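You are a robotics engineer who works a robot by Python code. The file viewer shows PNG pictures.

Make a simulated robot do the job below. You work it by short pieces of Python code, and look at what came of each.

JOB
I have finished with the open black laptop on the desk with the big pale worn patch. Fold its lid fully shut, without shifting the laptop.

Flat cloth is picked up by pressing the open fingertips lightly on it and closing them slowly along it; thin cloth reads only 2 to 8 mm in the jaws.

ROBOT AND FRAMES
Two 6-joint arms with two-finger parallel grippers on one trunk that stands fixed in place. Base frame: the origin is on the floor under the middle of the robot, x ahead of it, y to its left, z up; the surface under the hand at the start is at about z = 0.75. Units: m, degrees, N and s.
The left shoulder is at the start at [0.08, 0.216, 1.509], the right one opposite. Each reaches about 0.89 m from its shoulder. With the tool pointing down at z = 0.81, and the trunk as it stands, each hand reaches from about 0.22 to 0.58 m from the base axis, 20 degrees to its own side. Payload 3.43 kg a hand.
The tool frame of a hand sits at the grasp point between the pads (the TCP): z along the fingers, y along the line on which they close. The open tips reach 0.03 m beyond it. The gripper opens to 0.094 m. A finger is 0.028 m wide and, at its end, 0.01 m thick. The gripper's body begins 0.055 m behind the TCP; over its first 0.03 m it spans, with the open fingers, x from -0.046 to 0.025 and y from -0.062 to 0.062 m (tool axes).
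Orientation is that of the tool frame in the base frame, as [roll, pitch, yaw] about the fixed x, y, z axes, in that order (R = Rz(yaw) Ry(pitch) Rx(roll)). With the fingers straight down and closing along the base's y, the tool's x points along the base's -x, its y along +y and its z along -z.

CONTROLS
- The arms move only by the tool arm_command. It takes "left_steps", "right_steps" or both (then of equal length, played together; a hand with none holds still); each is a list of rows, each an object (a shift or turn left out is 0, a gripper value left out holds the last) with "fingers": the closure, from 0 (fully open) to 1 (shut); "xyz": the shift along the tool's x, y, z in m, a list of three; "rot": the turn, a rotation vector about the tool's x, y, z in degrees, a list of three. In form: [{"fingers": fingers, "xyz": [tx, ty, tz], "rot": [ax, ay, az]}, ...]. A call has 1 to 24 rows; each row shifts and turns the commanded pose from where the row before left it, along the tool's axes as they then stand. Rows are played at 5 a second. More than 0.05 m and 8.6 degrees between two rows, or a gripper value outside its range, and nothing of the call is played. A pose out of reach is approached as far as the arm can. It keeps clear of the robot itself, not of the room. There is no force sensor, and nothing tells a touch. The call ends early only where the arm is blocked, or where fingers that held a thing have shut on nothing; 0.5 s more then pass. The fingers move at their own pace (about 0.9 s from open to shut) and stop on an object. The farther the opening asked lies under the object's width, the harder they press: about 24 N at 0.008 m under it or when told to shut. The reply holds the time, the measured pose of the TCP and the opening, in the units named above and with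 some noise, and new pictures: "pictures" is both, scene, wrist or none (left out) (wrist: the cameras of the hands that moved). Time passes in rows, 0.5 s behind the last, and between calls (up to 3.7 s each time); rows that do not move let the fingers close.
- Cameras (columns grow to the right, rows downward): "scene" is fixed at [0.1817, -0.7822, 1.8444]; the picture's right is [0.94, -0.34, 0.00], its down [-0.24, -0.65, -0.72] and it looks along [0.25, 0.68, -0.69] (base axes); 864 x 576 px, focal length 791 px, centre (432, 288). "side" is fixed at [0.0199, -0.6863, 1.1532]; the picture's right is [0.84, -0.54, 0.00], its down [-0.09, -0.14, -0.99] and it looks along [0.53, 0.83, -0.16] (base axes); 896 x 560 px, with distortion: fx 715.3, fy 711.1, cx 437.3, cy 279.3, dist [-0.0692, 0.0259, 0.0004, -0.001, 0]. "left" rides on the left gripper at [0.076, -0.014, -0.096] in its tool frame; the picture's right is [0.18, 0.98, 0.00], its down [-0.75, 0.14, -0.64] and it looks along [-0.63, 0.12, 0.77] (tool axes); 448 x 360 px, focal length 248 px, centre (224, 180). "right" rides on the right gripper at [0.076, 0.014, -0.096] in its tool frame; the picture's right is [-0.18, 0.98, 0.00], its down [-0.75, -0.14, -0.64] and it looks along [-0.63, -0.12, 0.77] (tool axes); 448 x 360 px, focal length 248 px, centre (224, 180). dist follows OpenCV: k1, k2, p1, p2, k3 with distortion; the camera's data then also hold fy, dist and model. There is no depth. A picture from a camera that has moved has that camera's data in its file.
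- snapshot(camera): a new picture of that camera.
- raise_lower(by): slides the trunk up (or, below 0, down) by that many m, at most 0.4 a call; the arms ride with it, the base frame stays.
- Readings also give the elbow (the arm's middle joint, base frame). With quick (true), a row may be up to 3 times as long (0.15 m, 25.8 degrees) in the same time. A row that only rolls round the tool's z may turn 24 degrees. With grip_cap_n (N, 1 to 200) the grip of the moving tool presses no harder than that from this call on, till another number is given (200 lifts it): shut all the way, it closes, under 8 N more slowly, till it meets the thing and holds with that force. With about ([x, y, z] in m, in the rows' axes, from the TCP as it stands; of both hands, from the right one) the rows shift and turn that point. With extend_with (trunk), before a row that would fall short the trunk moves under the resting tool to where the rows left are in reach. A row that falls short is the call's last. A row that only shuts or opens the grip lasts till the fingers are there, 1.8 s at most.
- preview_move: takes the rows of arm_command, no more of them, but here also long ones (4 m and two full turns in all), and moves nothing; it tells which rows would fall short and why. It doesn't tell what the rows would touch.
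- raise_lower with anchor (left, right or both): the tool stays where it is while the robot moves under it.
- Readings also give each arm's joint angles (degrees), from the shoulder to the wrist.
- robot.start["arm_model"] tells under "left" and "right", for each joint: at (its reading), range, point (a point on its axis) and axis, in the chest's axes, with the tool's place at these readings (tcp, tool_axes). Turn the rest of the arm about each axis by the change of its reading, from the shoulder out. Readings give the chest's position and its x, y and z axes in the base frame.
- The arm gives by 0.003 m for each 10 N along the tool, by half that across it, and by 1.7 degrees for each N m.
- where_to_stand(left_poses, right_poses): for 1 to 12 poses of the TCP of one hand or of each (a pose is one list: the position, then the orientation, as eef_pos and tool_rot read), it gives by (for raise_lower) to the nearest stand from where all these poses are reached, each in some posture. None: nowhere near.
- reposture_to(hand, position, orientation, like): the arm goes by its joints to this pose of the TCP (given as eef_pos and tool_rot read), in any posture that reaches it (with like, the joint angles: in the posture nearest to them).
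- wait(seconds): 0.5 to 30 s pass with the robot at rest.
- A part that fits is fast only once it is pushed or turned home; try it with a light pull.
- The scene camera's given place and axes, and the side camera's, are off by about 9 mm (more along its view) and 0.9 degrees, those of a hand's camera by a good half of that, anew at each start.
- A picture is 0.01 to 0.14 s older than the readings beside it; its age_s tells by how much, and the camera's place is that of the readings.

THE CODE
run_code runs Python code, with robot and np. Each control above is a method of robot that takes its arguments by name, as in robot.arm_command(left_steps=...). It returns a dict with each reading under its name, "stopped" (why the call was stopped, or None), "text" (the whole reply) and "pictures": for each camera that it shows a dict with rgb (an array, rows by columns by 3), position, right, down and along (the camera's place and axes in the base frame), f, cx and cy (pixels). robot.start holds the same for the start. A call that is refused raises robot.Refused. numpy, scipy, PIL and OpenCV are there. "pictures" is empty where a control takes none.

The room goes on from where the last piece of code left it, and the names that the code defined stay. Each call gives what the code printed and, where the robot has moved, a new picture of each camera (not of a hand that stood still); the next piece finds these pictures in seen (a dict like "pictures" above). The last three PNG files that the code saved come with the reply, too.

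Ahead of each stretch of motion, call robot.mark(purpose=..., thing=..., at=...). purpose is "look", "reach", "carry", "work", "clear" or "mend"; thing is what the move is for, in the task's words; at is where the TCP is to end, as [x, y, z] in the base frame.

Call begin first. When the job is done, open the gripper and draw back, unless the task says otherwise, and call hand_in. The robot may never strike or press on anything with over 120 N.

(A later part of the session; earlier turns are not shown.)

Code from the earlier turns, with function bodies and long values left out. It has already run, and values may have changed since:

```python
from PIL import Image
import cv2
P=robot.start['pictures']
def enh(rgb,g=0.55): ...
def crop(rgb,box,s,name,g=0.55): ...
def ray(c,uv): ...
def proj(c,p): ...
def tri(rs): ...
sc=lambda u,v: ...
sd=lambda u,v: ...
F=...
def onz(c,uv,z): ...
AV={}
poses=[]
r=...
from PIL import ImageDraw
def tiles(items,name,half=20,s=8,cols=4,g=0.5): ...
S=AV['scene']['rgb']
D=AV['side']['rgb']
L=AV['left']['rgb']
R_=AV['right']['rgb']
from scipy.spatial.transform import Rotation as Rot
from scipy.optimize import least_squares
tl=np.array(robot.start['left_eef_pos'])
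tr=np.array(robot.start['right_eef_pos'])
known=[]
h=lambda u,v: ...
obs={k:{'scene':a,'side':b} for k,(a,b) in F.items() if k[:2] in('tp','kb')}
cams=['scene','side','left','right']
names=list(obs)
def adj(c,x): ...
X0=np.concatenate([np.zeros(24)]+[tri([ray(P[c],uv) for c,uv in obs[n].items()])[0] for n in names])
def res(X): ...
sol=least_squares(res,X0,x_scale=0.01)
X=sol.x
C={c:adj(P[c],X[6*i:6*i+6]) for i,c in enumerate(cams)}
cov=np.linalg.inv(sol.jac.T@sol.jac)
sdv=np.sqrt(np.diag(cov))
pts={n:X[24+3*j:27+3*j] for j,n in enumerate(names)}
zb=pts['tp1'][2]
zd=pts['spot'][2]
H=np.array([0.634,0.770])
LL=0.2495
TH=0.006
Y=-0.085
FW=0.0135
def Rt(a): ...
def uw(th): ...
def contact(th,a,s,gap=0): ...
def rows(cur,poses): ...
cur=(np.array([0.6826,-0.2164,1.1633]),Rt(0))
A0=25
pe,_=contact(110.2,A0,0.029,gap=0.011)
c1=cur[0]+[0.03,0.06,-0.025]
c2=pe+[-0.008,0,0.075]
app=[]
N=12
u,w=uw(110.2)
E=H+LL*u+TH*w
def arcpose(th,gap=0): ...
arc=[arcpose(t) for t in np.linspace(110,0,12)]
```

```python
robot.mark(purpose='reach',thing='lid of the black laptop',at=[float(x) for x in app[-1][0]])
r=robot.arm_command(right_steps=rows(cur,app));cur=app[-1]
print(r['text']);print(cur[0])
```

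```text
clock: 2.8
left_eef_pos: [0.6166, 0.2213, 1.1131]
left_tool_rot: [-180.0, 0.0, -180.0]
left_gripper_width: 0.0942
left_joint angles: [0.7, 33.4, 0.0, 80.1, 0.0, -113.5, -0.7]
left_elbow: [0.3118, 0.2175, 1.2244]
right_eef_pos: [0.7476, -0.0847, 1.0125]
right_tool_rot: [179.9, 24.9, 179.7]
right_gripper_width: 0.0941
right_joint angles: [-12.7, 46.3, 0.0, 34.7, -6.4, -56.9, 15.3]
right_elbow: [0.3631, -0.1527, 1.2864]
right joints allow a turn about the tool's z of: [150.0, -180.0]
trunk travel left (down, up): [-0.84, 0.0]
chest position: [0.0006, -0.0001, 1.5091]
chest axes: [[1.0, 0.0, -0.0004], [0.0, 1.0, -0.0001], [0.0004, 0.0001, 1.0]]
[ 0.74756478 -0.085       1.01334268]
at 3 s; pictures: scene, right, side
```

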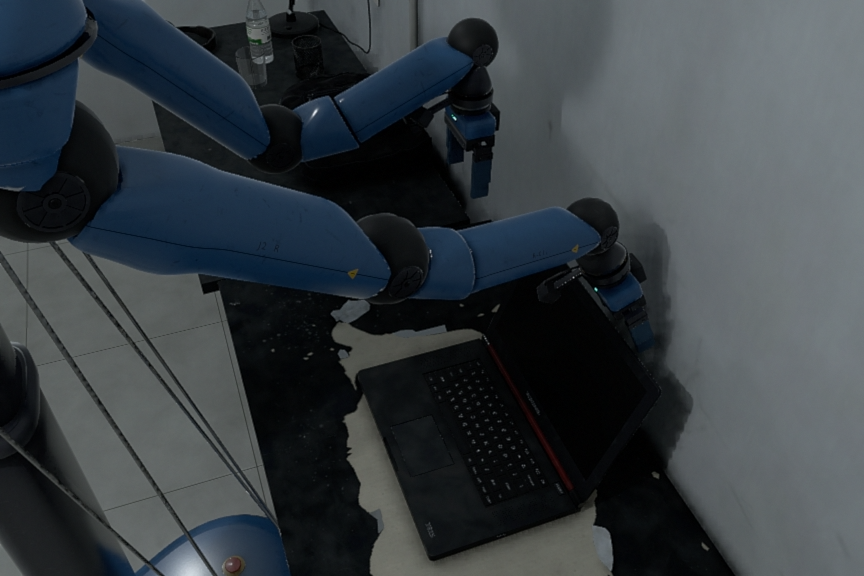

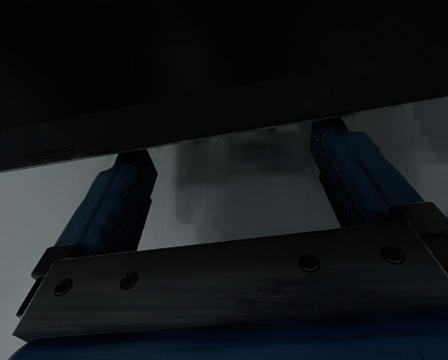

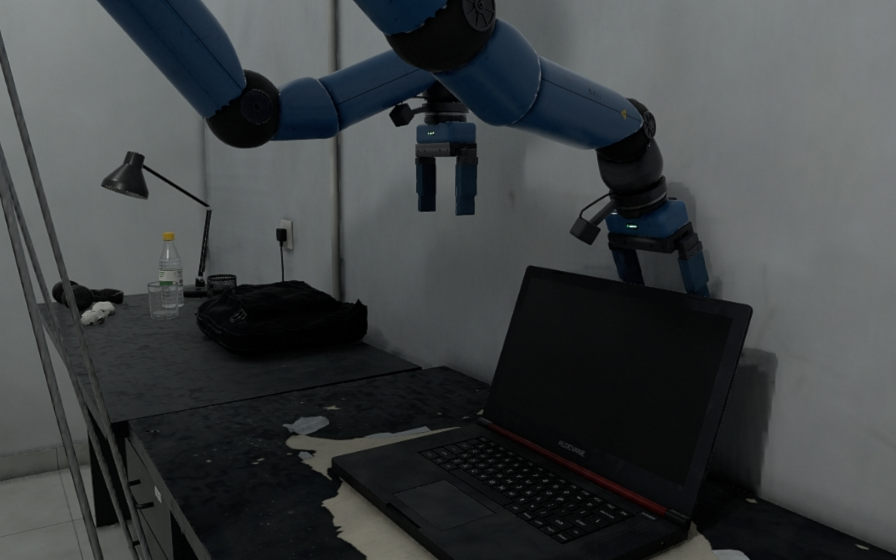

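```python
print('edge predicted in hand cam',proj(seen['right'],[E[0],Y,E[1]]))
seg=[arcpose(110.2,0.006),arcpose(110.2,0)]+[arcpose(t) for t in (108.5,106,103,99.5,96,92.5,89,86,84)]
robot.mark(purpose='work',thing='lid of the black laptop',at=[float(x) for x in seg[-1][0]])
r=robot.arm_command(right_steps=rows(cur,seg),pictures='scene');cur=seg[-1]
print(r['stopped'],r['right_eef_pos'],r['right_tool_rot'],cur[0])
def shift(cam,rgb,box):
    x0,y0,x1,y1=box;m=12
    a=cv2.cvtColor(AV[cam]['rgb'].astype(np.uint8),cv2.COLOR_RGB2GRAY)[y0:y1,x0:x1]
    b=cv2.cvtColor(rgb,cv2.COLOR_RGB2GRAY)[y0-m:y1+m,x0-m:x1+m]
    s=cv2.matchTemplate(b,a,cv2.TM_CCOEFF_NORMED);_,v,_,l=cv2.minMaxLoc(s);return (l[0]-m,l[1]-m,round(v,3))
im=r['pictures']['scene']['rgb']
print(shift('scene',im,(415,535,460,564)),shift('scene',im,(358,355,400,385)))
```

```text
edge predicted in hand cam [214.55344161 132.78034816]
None [0.6257, -0.0844, 1.0289] [179.8, 19.0, -180.0] [ 0.62475344 -0.085       1.02865123]
(0, 0, 0.999) (12, -3, 0.846)
at 5 s; pictures: scene, right, side
```

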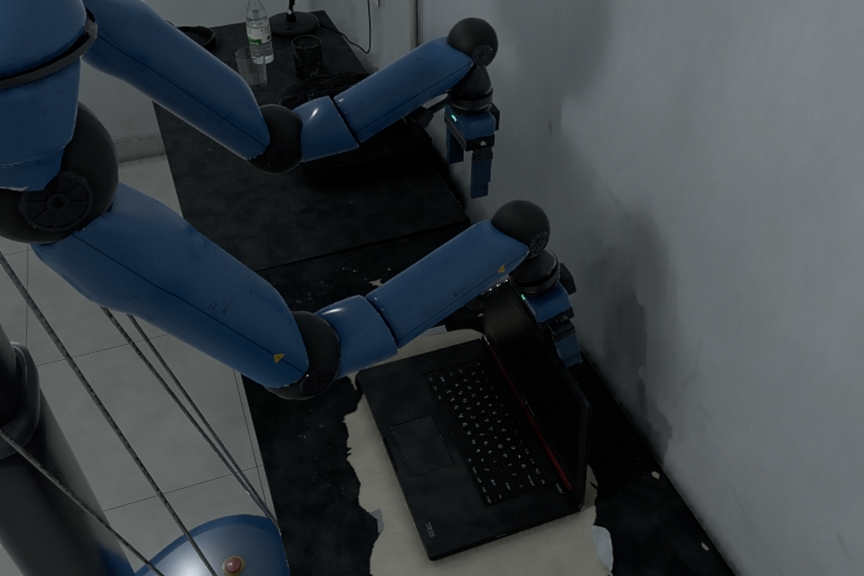

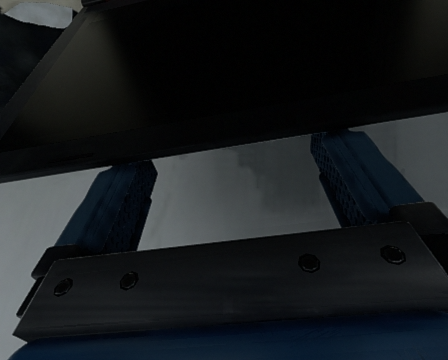

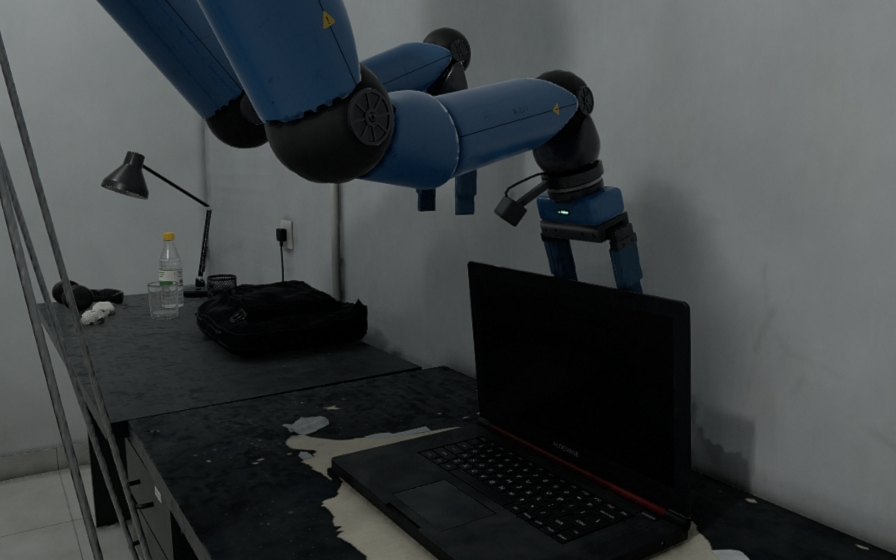

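```python
u,w=uw(84);e=H+LL*u+0.003*w
print(proj(C['side'],[e[0],-0.231,e[1]]),proj(C['side'],[e[0],0.150,e[1]]))
ths=[82,79,75,70.5,66,61,56,51,46,41,36,31,26,21.5,17,13,9.5,6.5,4,2.5]
seg=[arcpose(t) for t in ths]
pv=robot.preview_move(right_steps=rows(cur,seg))['text'];print(pv)
if 'every row is in reach' in pv:
    robot.mark(purpose='work',thing='lid of the black laptop',at=[float(x) for x in seg[-1][0]])
    r=robot.arm_command(right_steps=rows(cur,seg));cur=seg[-1]
    print(r['stopped'],r['right_eef_pos'],r['right_tool_rot'],cur[0],r['right_joint angles'])
```

```text
[687.65398229 303.61953325] [469.26385038 260.74590905]
every row is in reach
None [0.4193, -0.0848, 0.8152] [-180.0, 0.5, 179.8] [ 0.41921627 -0.085       0.81609196] [-21.2, 5.4, 0.0, 67.1, -0.2, -72.0, 21.5]
at 10 s; pictures: scene, right, side
```

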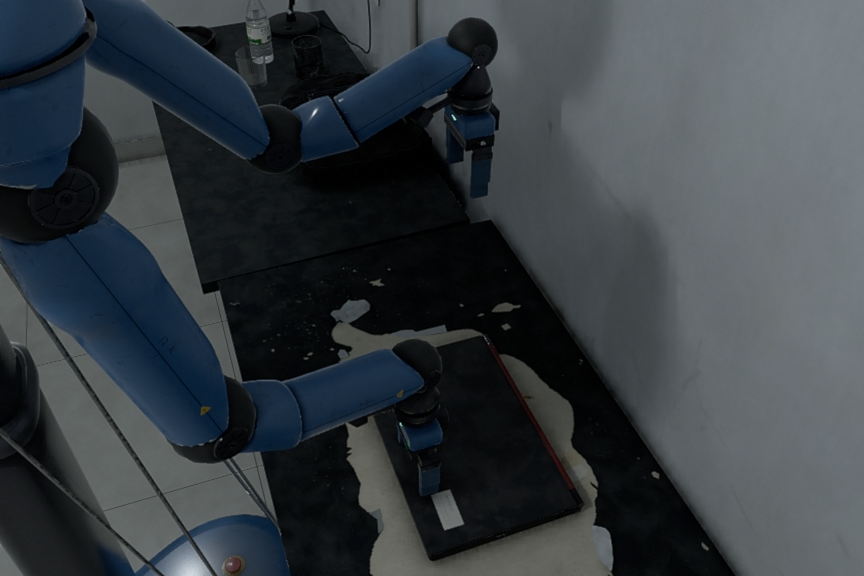

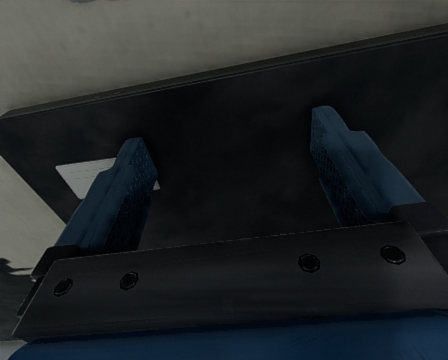

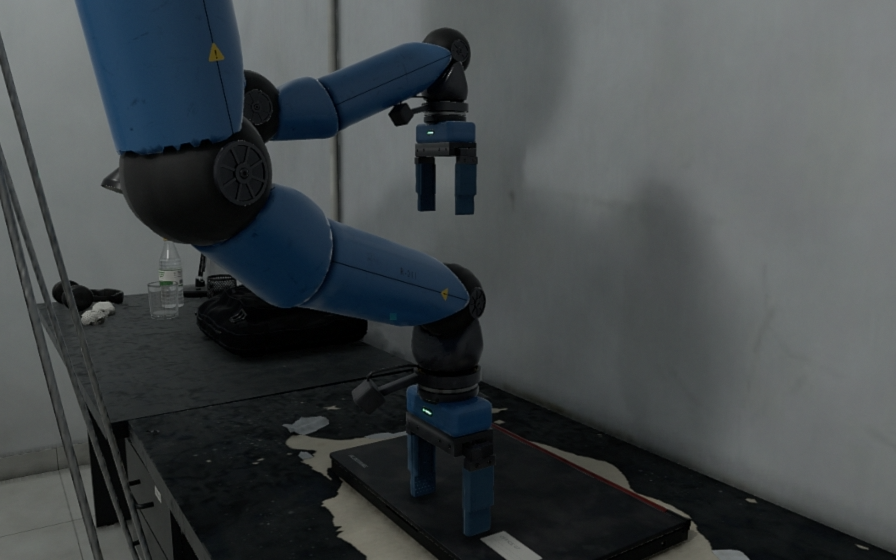

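```python
def avg(cam,n=4): return np.mean([robot.snapshot(camera=cam)['pictures'][cam]['rgb'].astype(float) for i in range(n)],0)
D2=avg('side');S2=avg('scene')
crop(D2,(315,425,555,560),6,'a.png',0.45)
tiles([(D,(342,460)),(D2,(342,460)),(D,(440,540)),(D2,(440,540)),(S,(436,550)),(S2,(436,550)),(D,(676,525)),(D2,(676,525))],'b.png',g=0.45)
for z in (0.768,0.776,0.786): print(z,proj(C['side'],[0.386,0.149,z]))
```

```text
0.768 [330.74218271 457.68162815]
0.776 [330.58129942 452.08485182]
0.786 [330.38049503 445.06186177]
at 10 s; pictures: a.png, b.png
```

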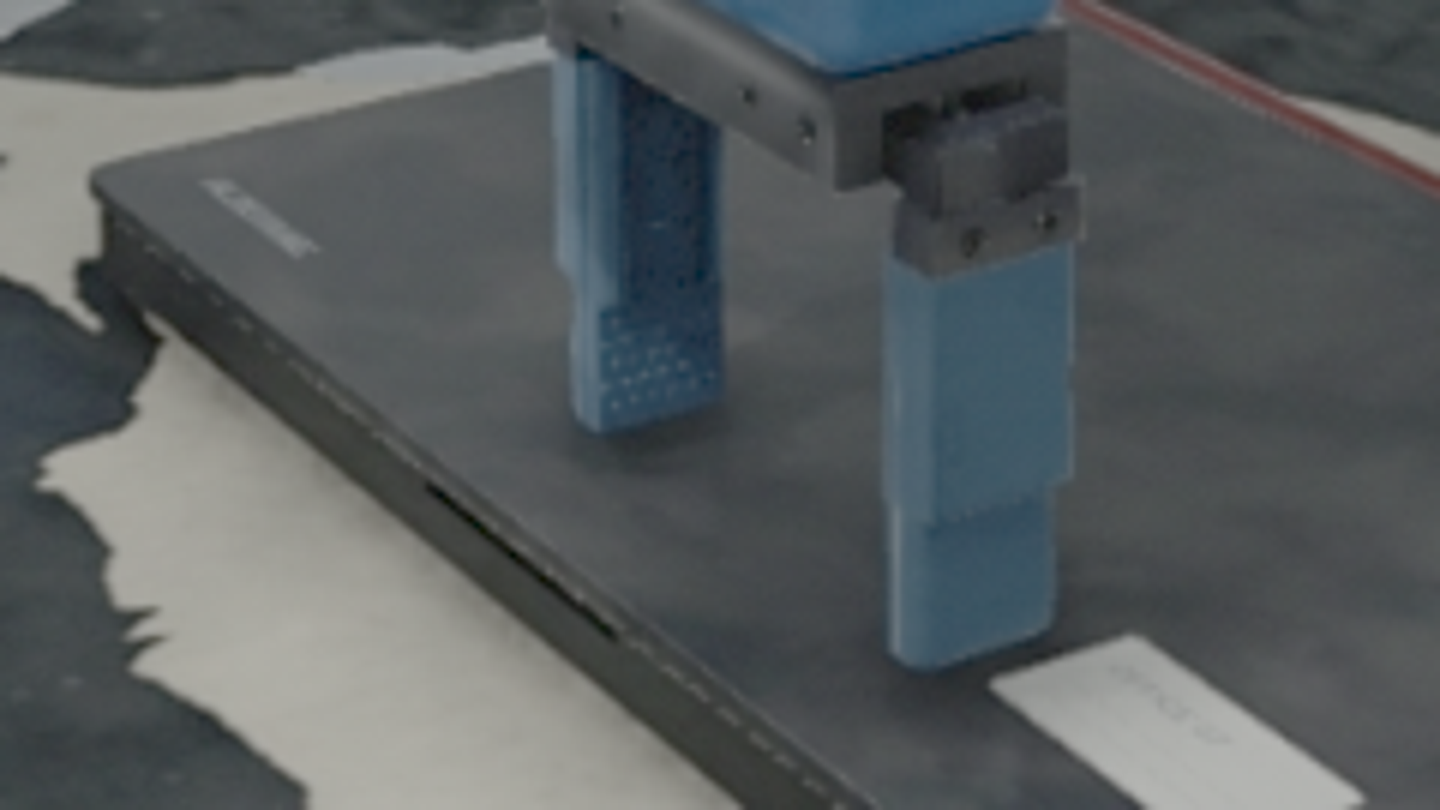

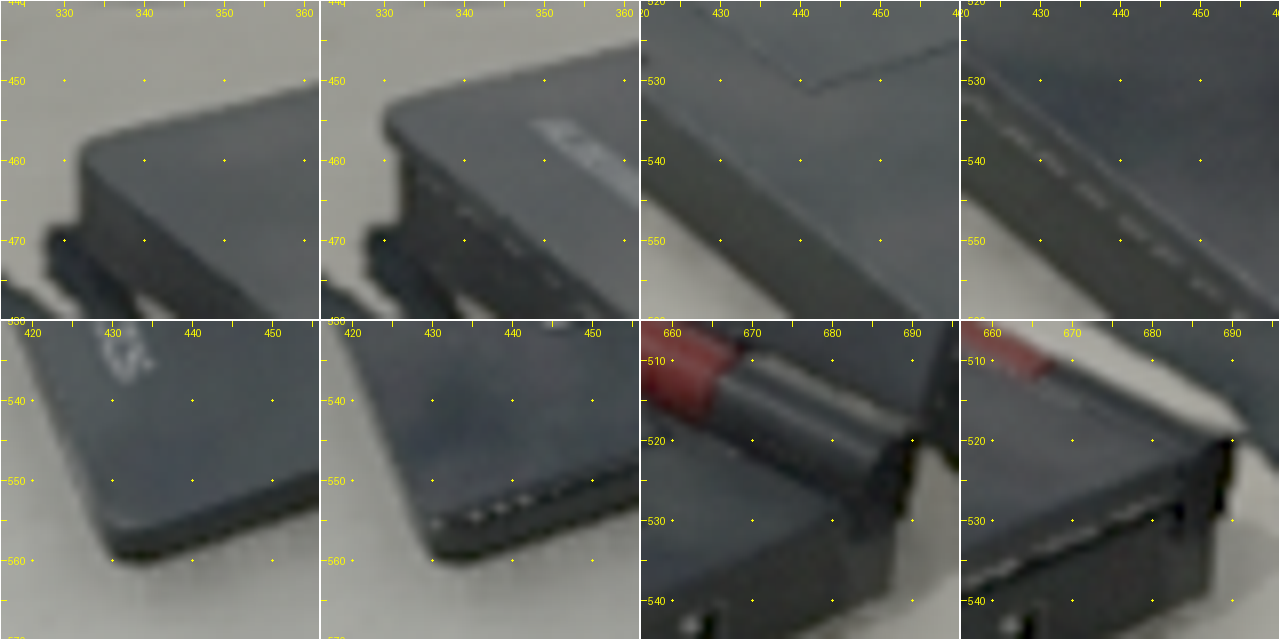

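```python
d=np.array([-0.01,-0.03,0.14])
seg=[(cur[0]+d*(0.5-0.5*np.cos(np.pi*i/7)),cur[1]) for i in range(1,8)]
robot.mark(purpose='clear',thing='lid of the black laptop',at=[float(x) for x in seg[-1][0]])
r=robot.arm_command(right_steps=rows(cur,seg));cur=seg[-1]
print(r['stopped'],r['right_eef_pos'],r['right_gripper_width'])
D3=avg('side');S3=avg('scene')
crop(D3,(315,400,715,560),4,'a.png',0.45)
tiles([(D,(342,460)),(D3,(342,460)),(D,(676,525)),(D3,(676,525)),(S,(436,550)),(S3,(436,550)),(S,(487,343)),(S3,(487,343))],'b.png',g=0.45)
```

```text
None [0.4091, -0.113, 0.9557] 0.0941
at 12 s; pictures: scene, right, side, a.png, b.png
```

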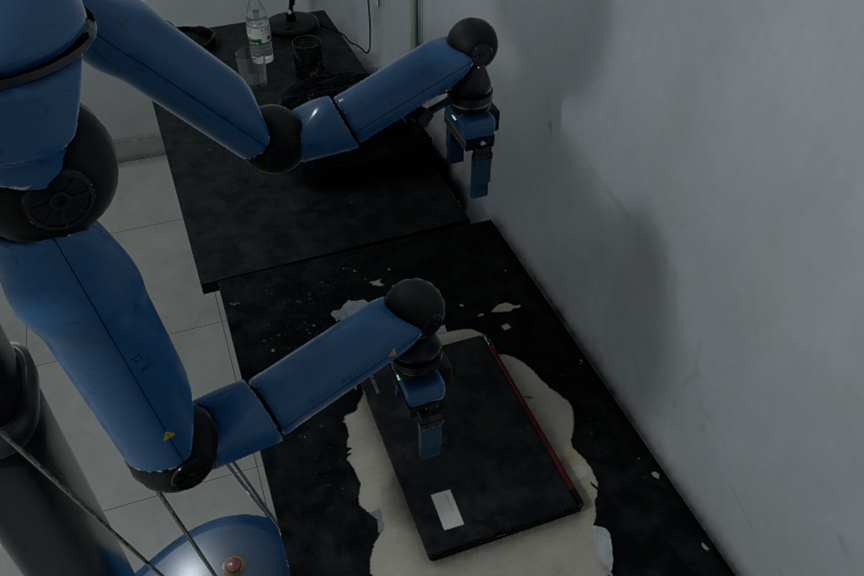

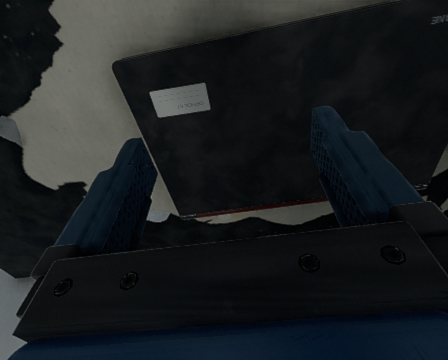

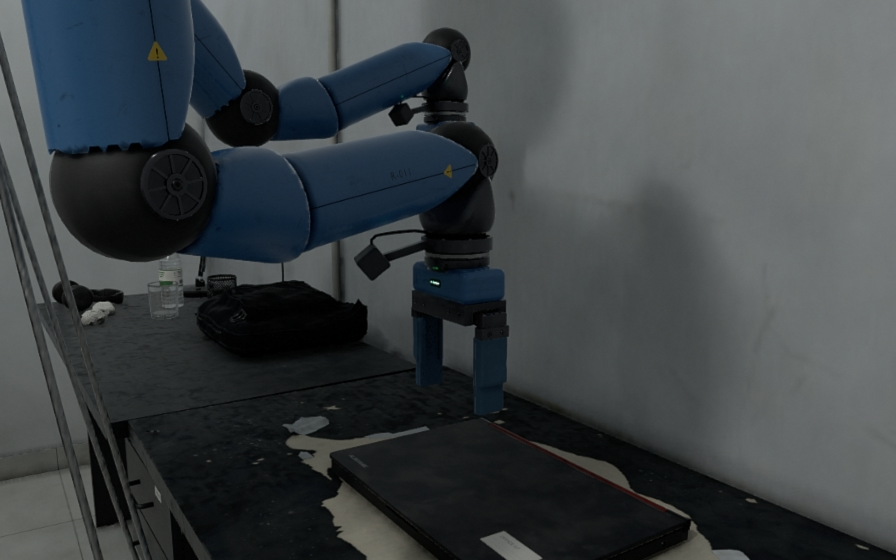

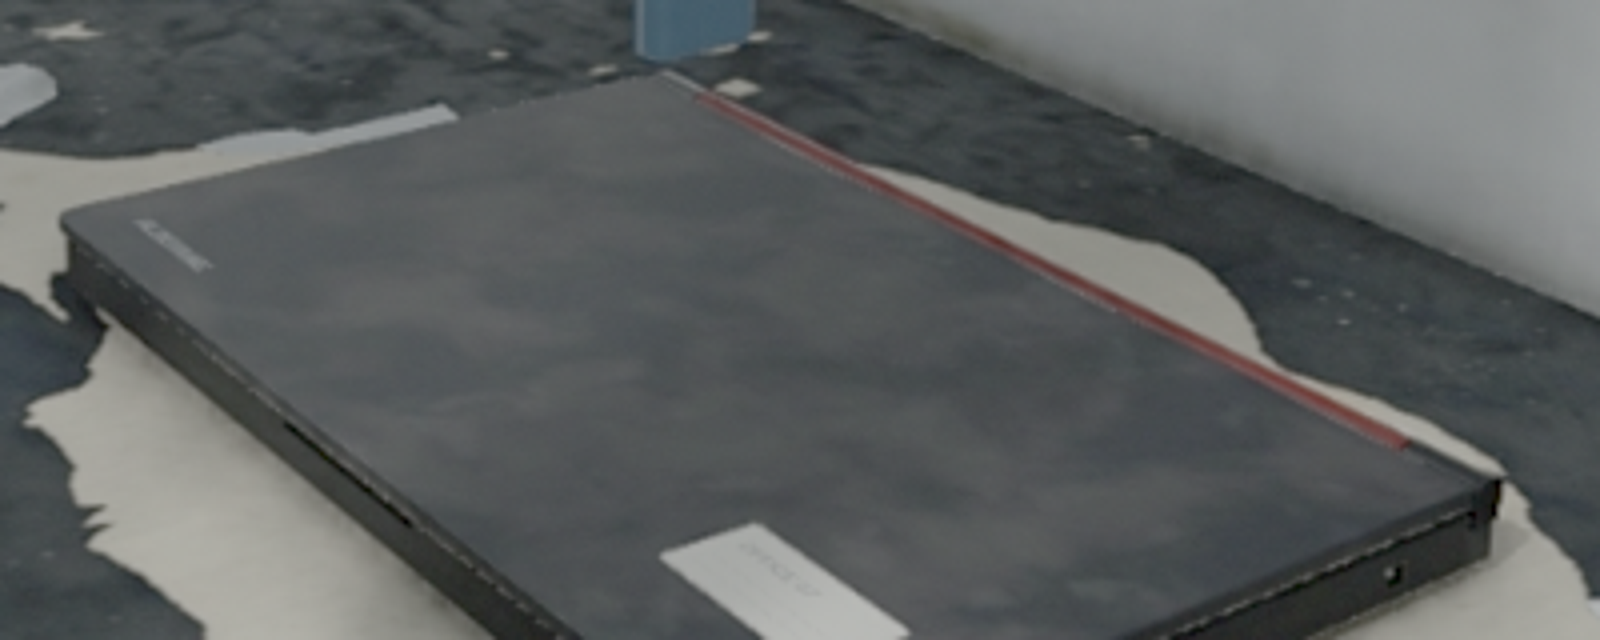

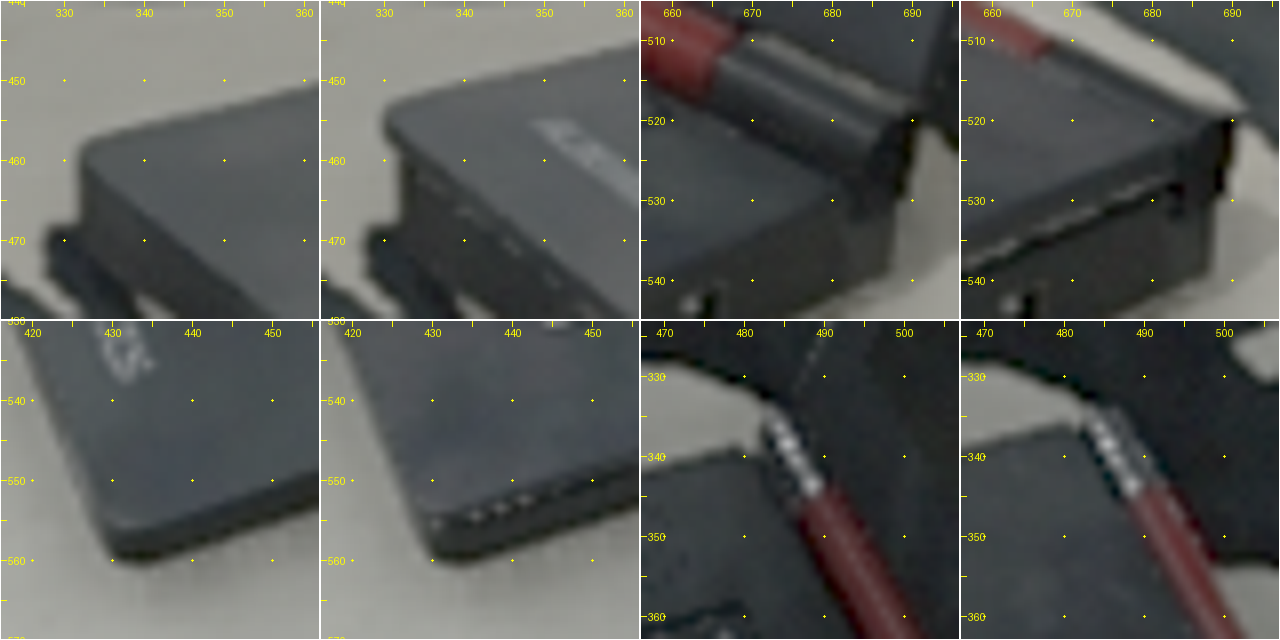

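Request:
hand_in()

```text
Handed in.
```

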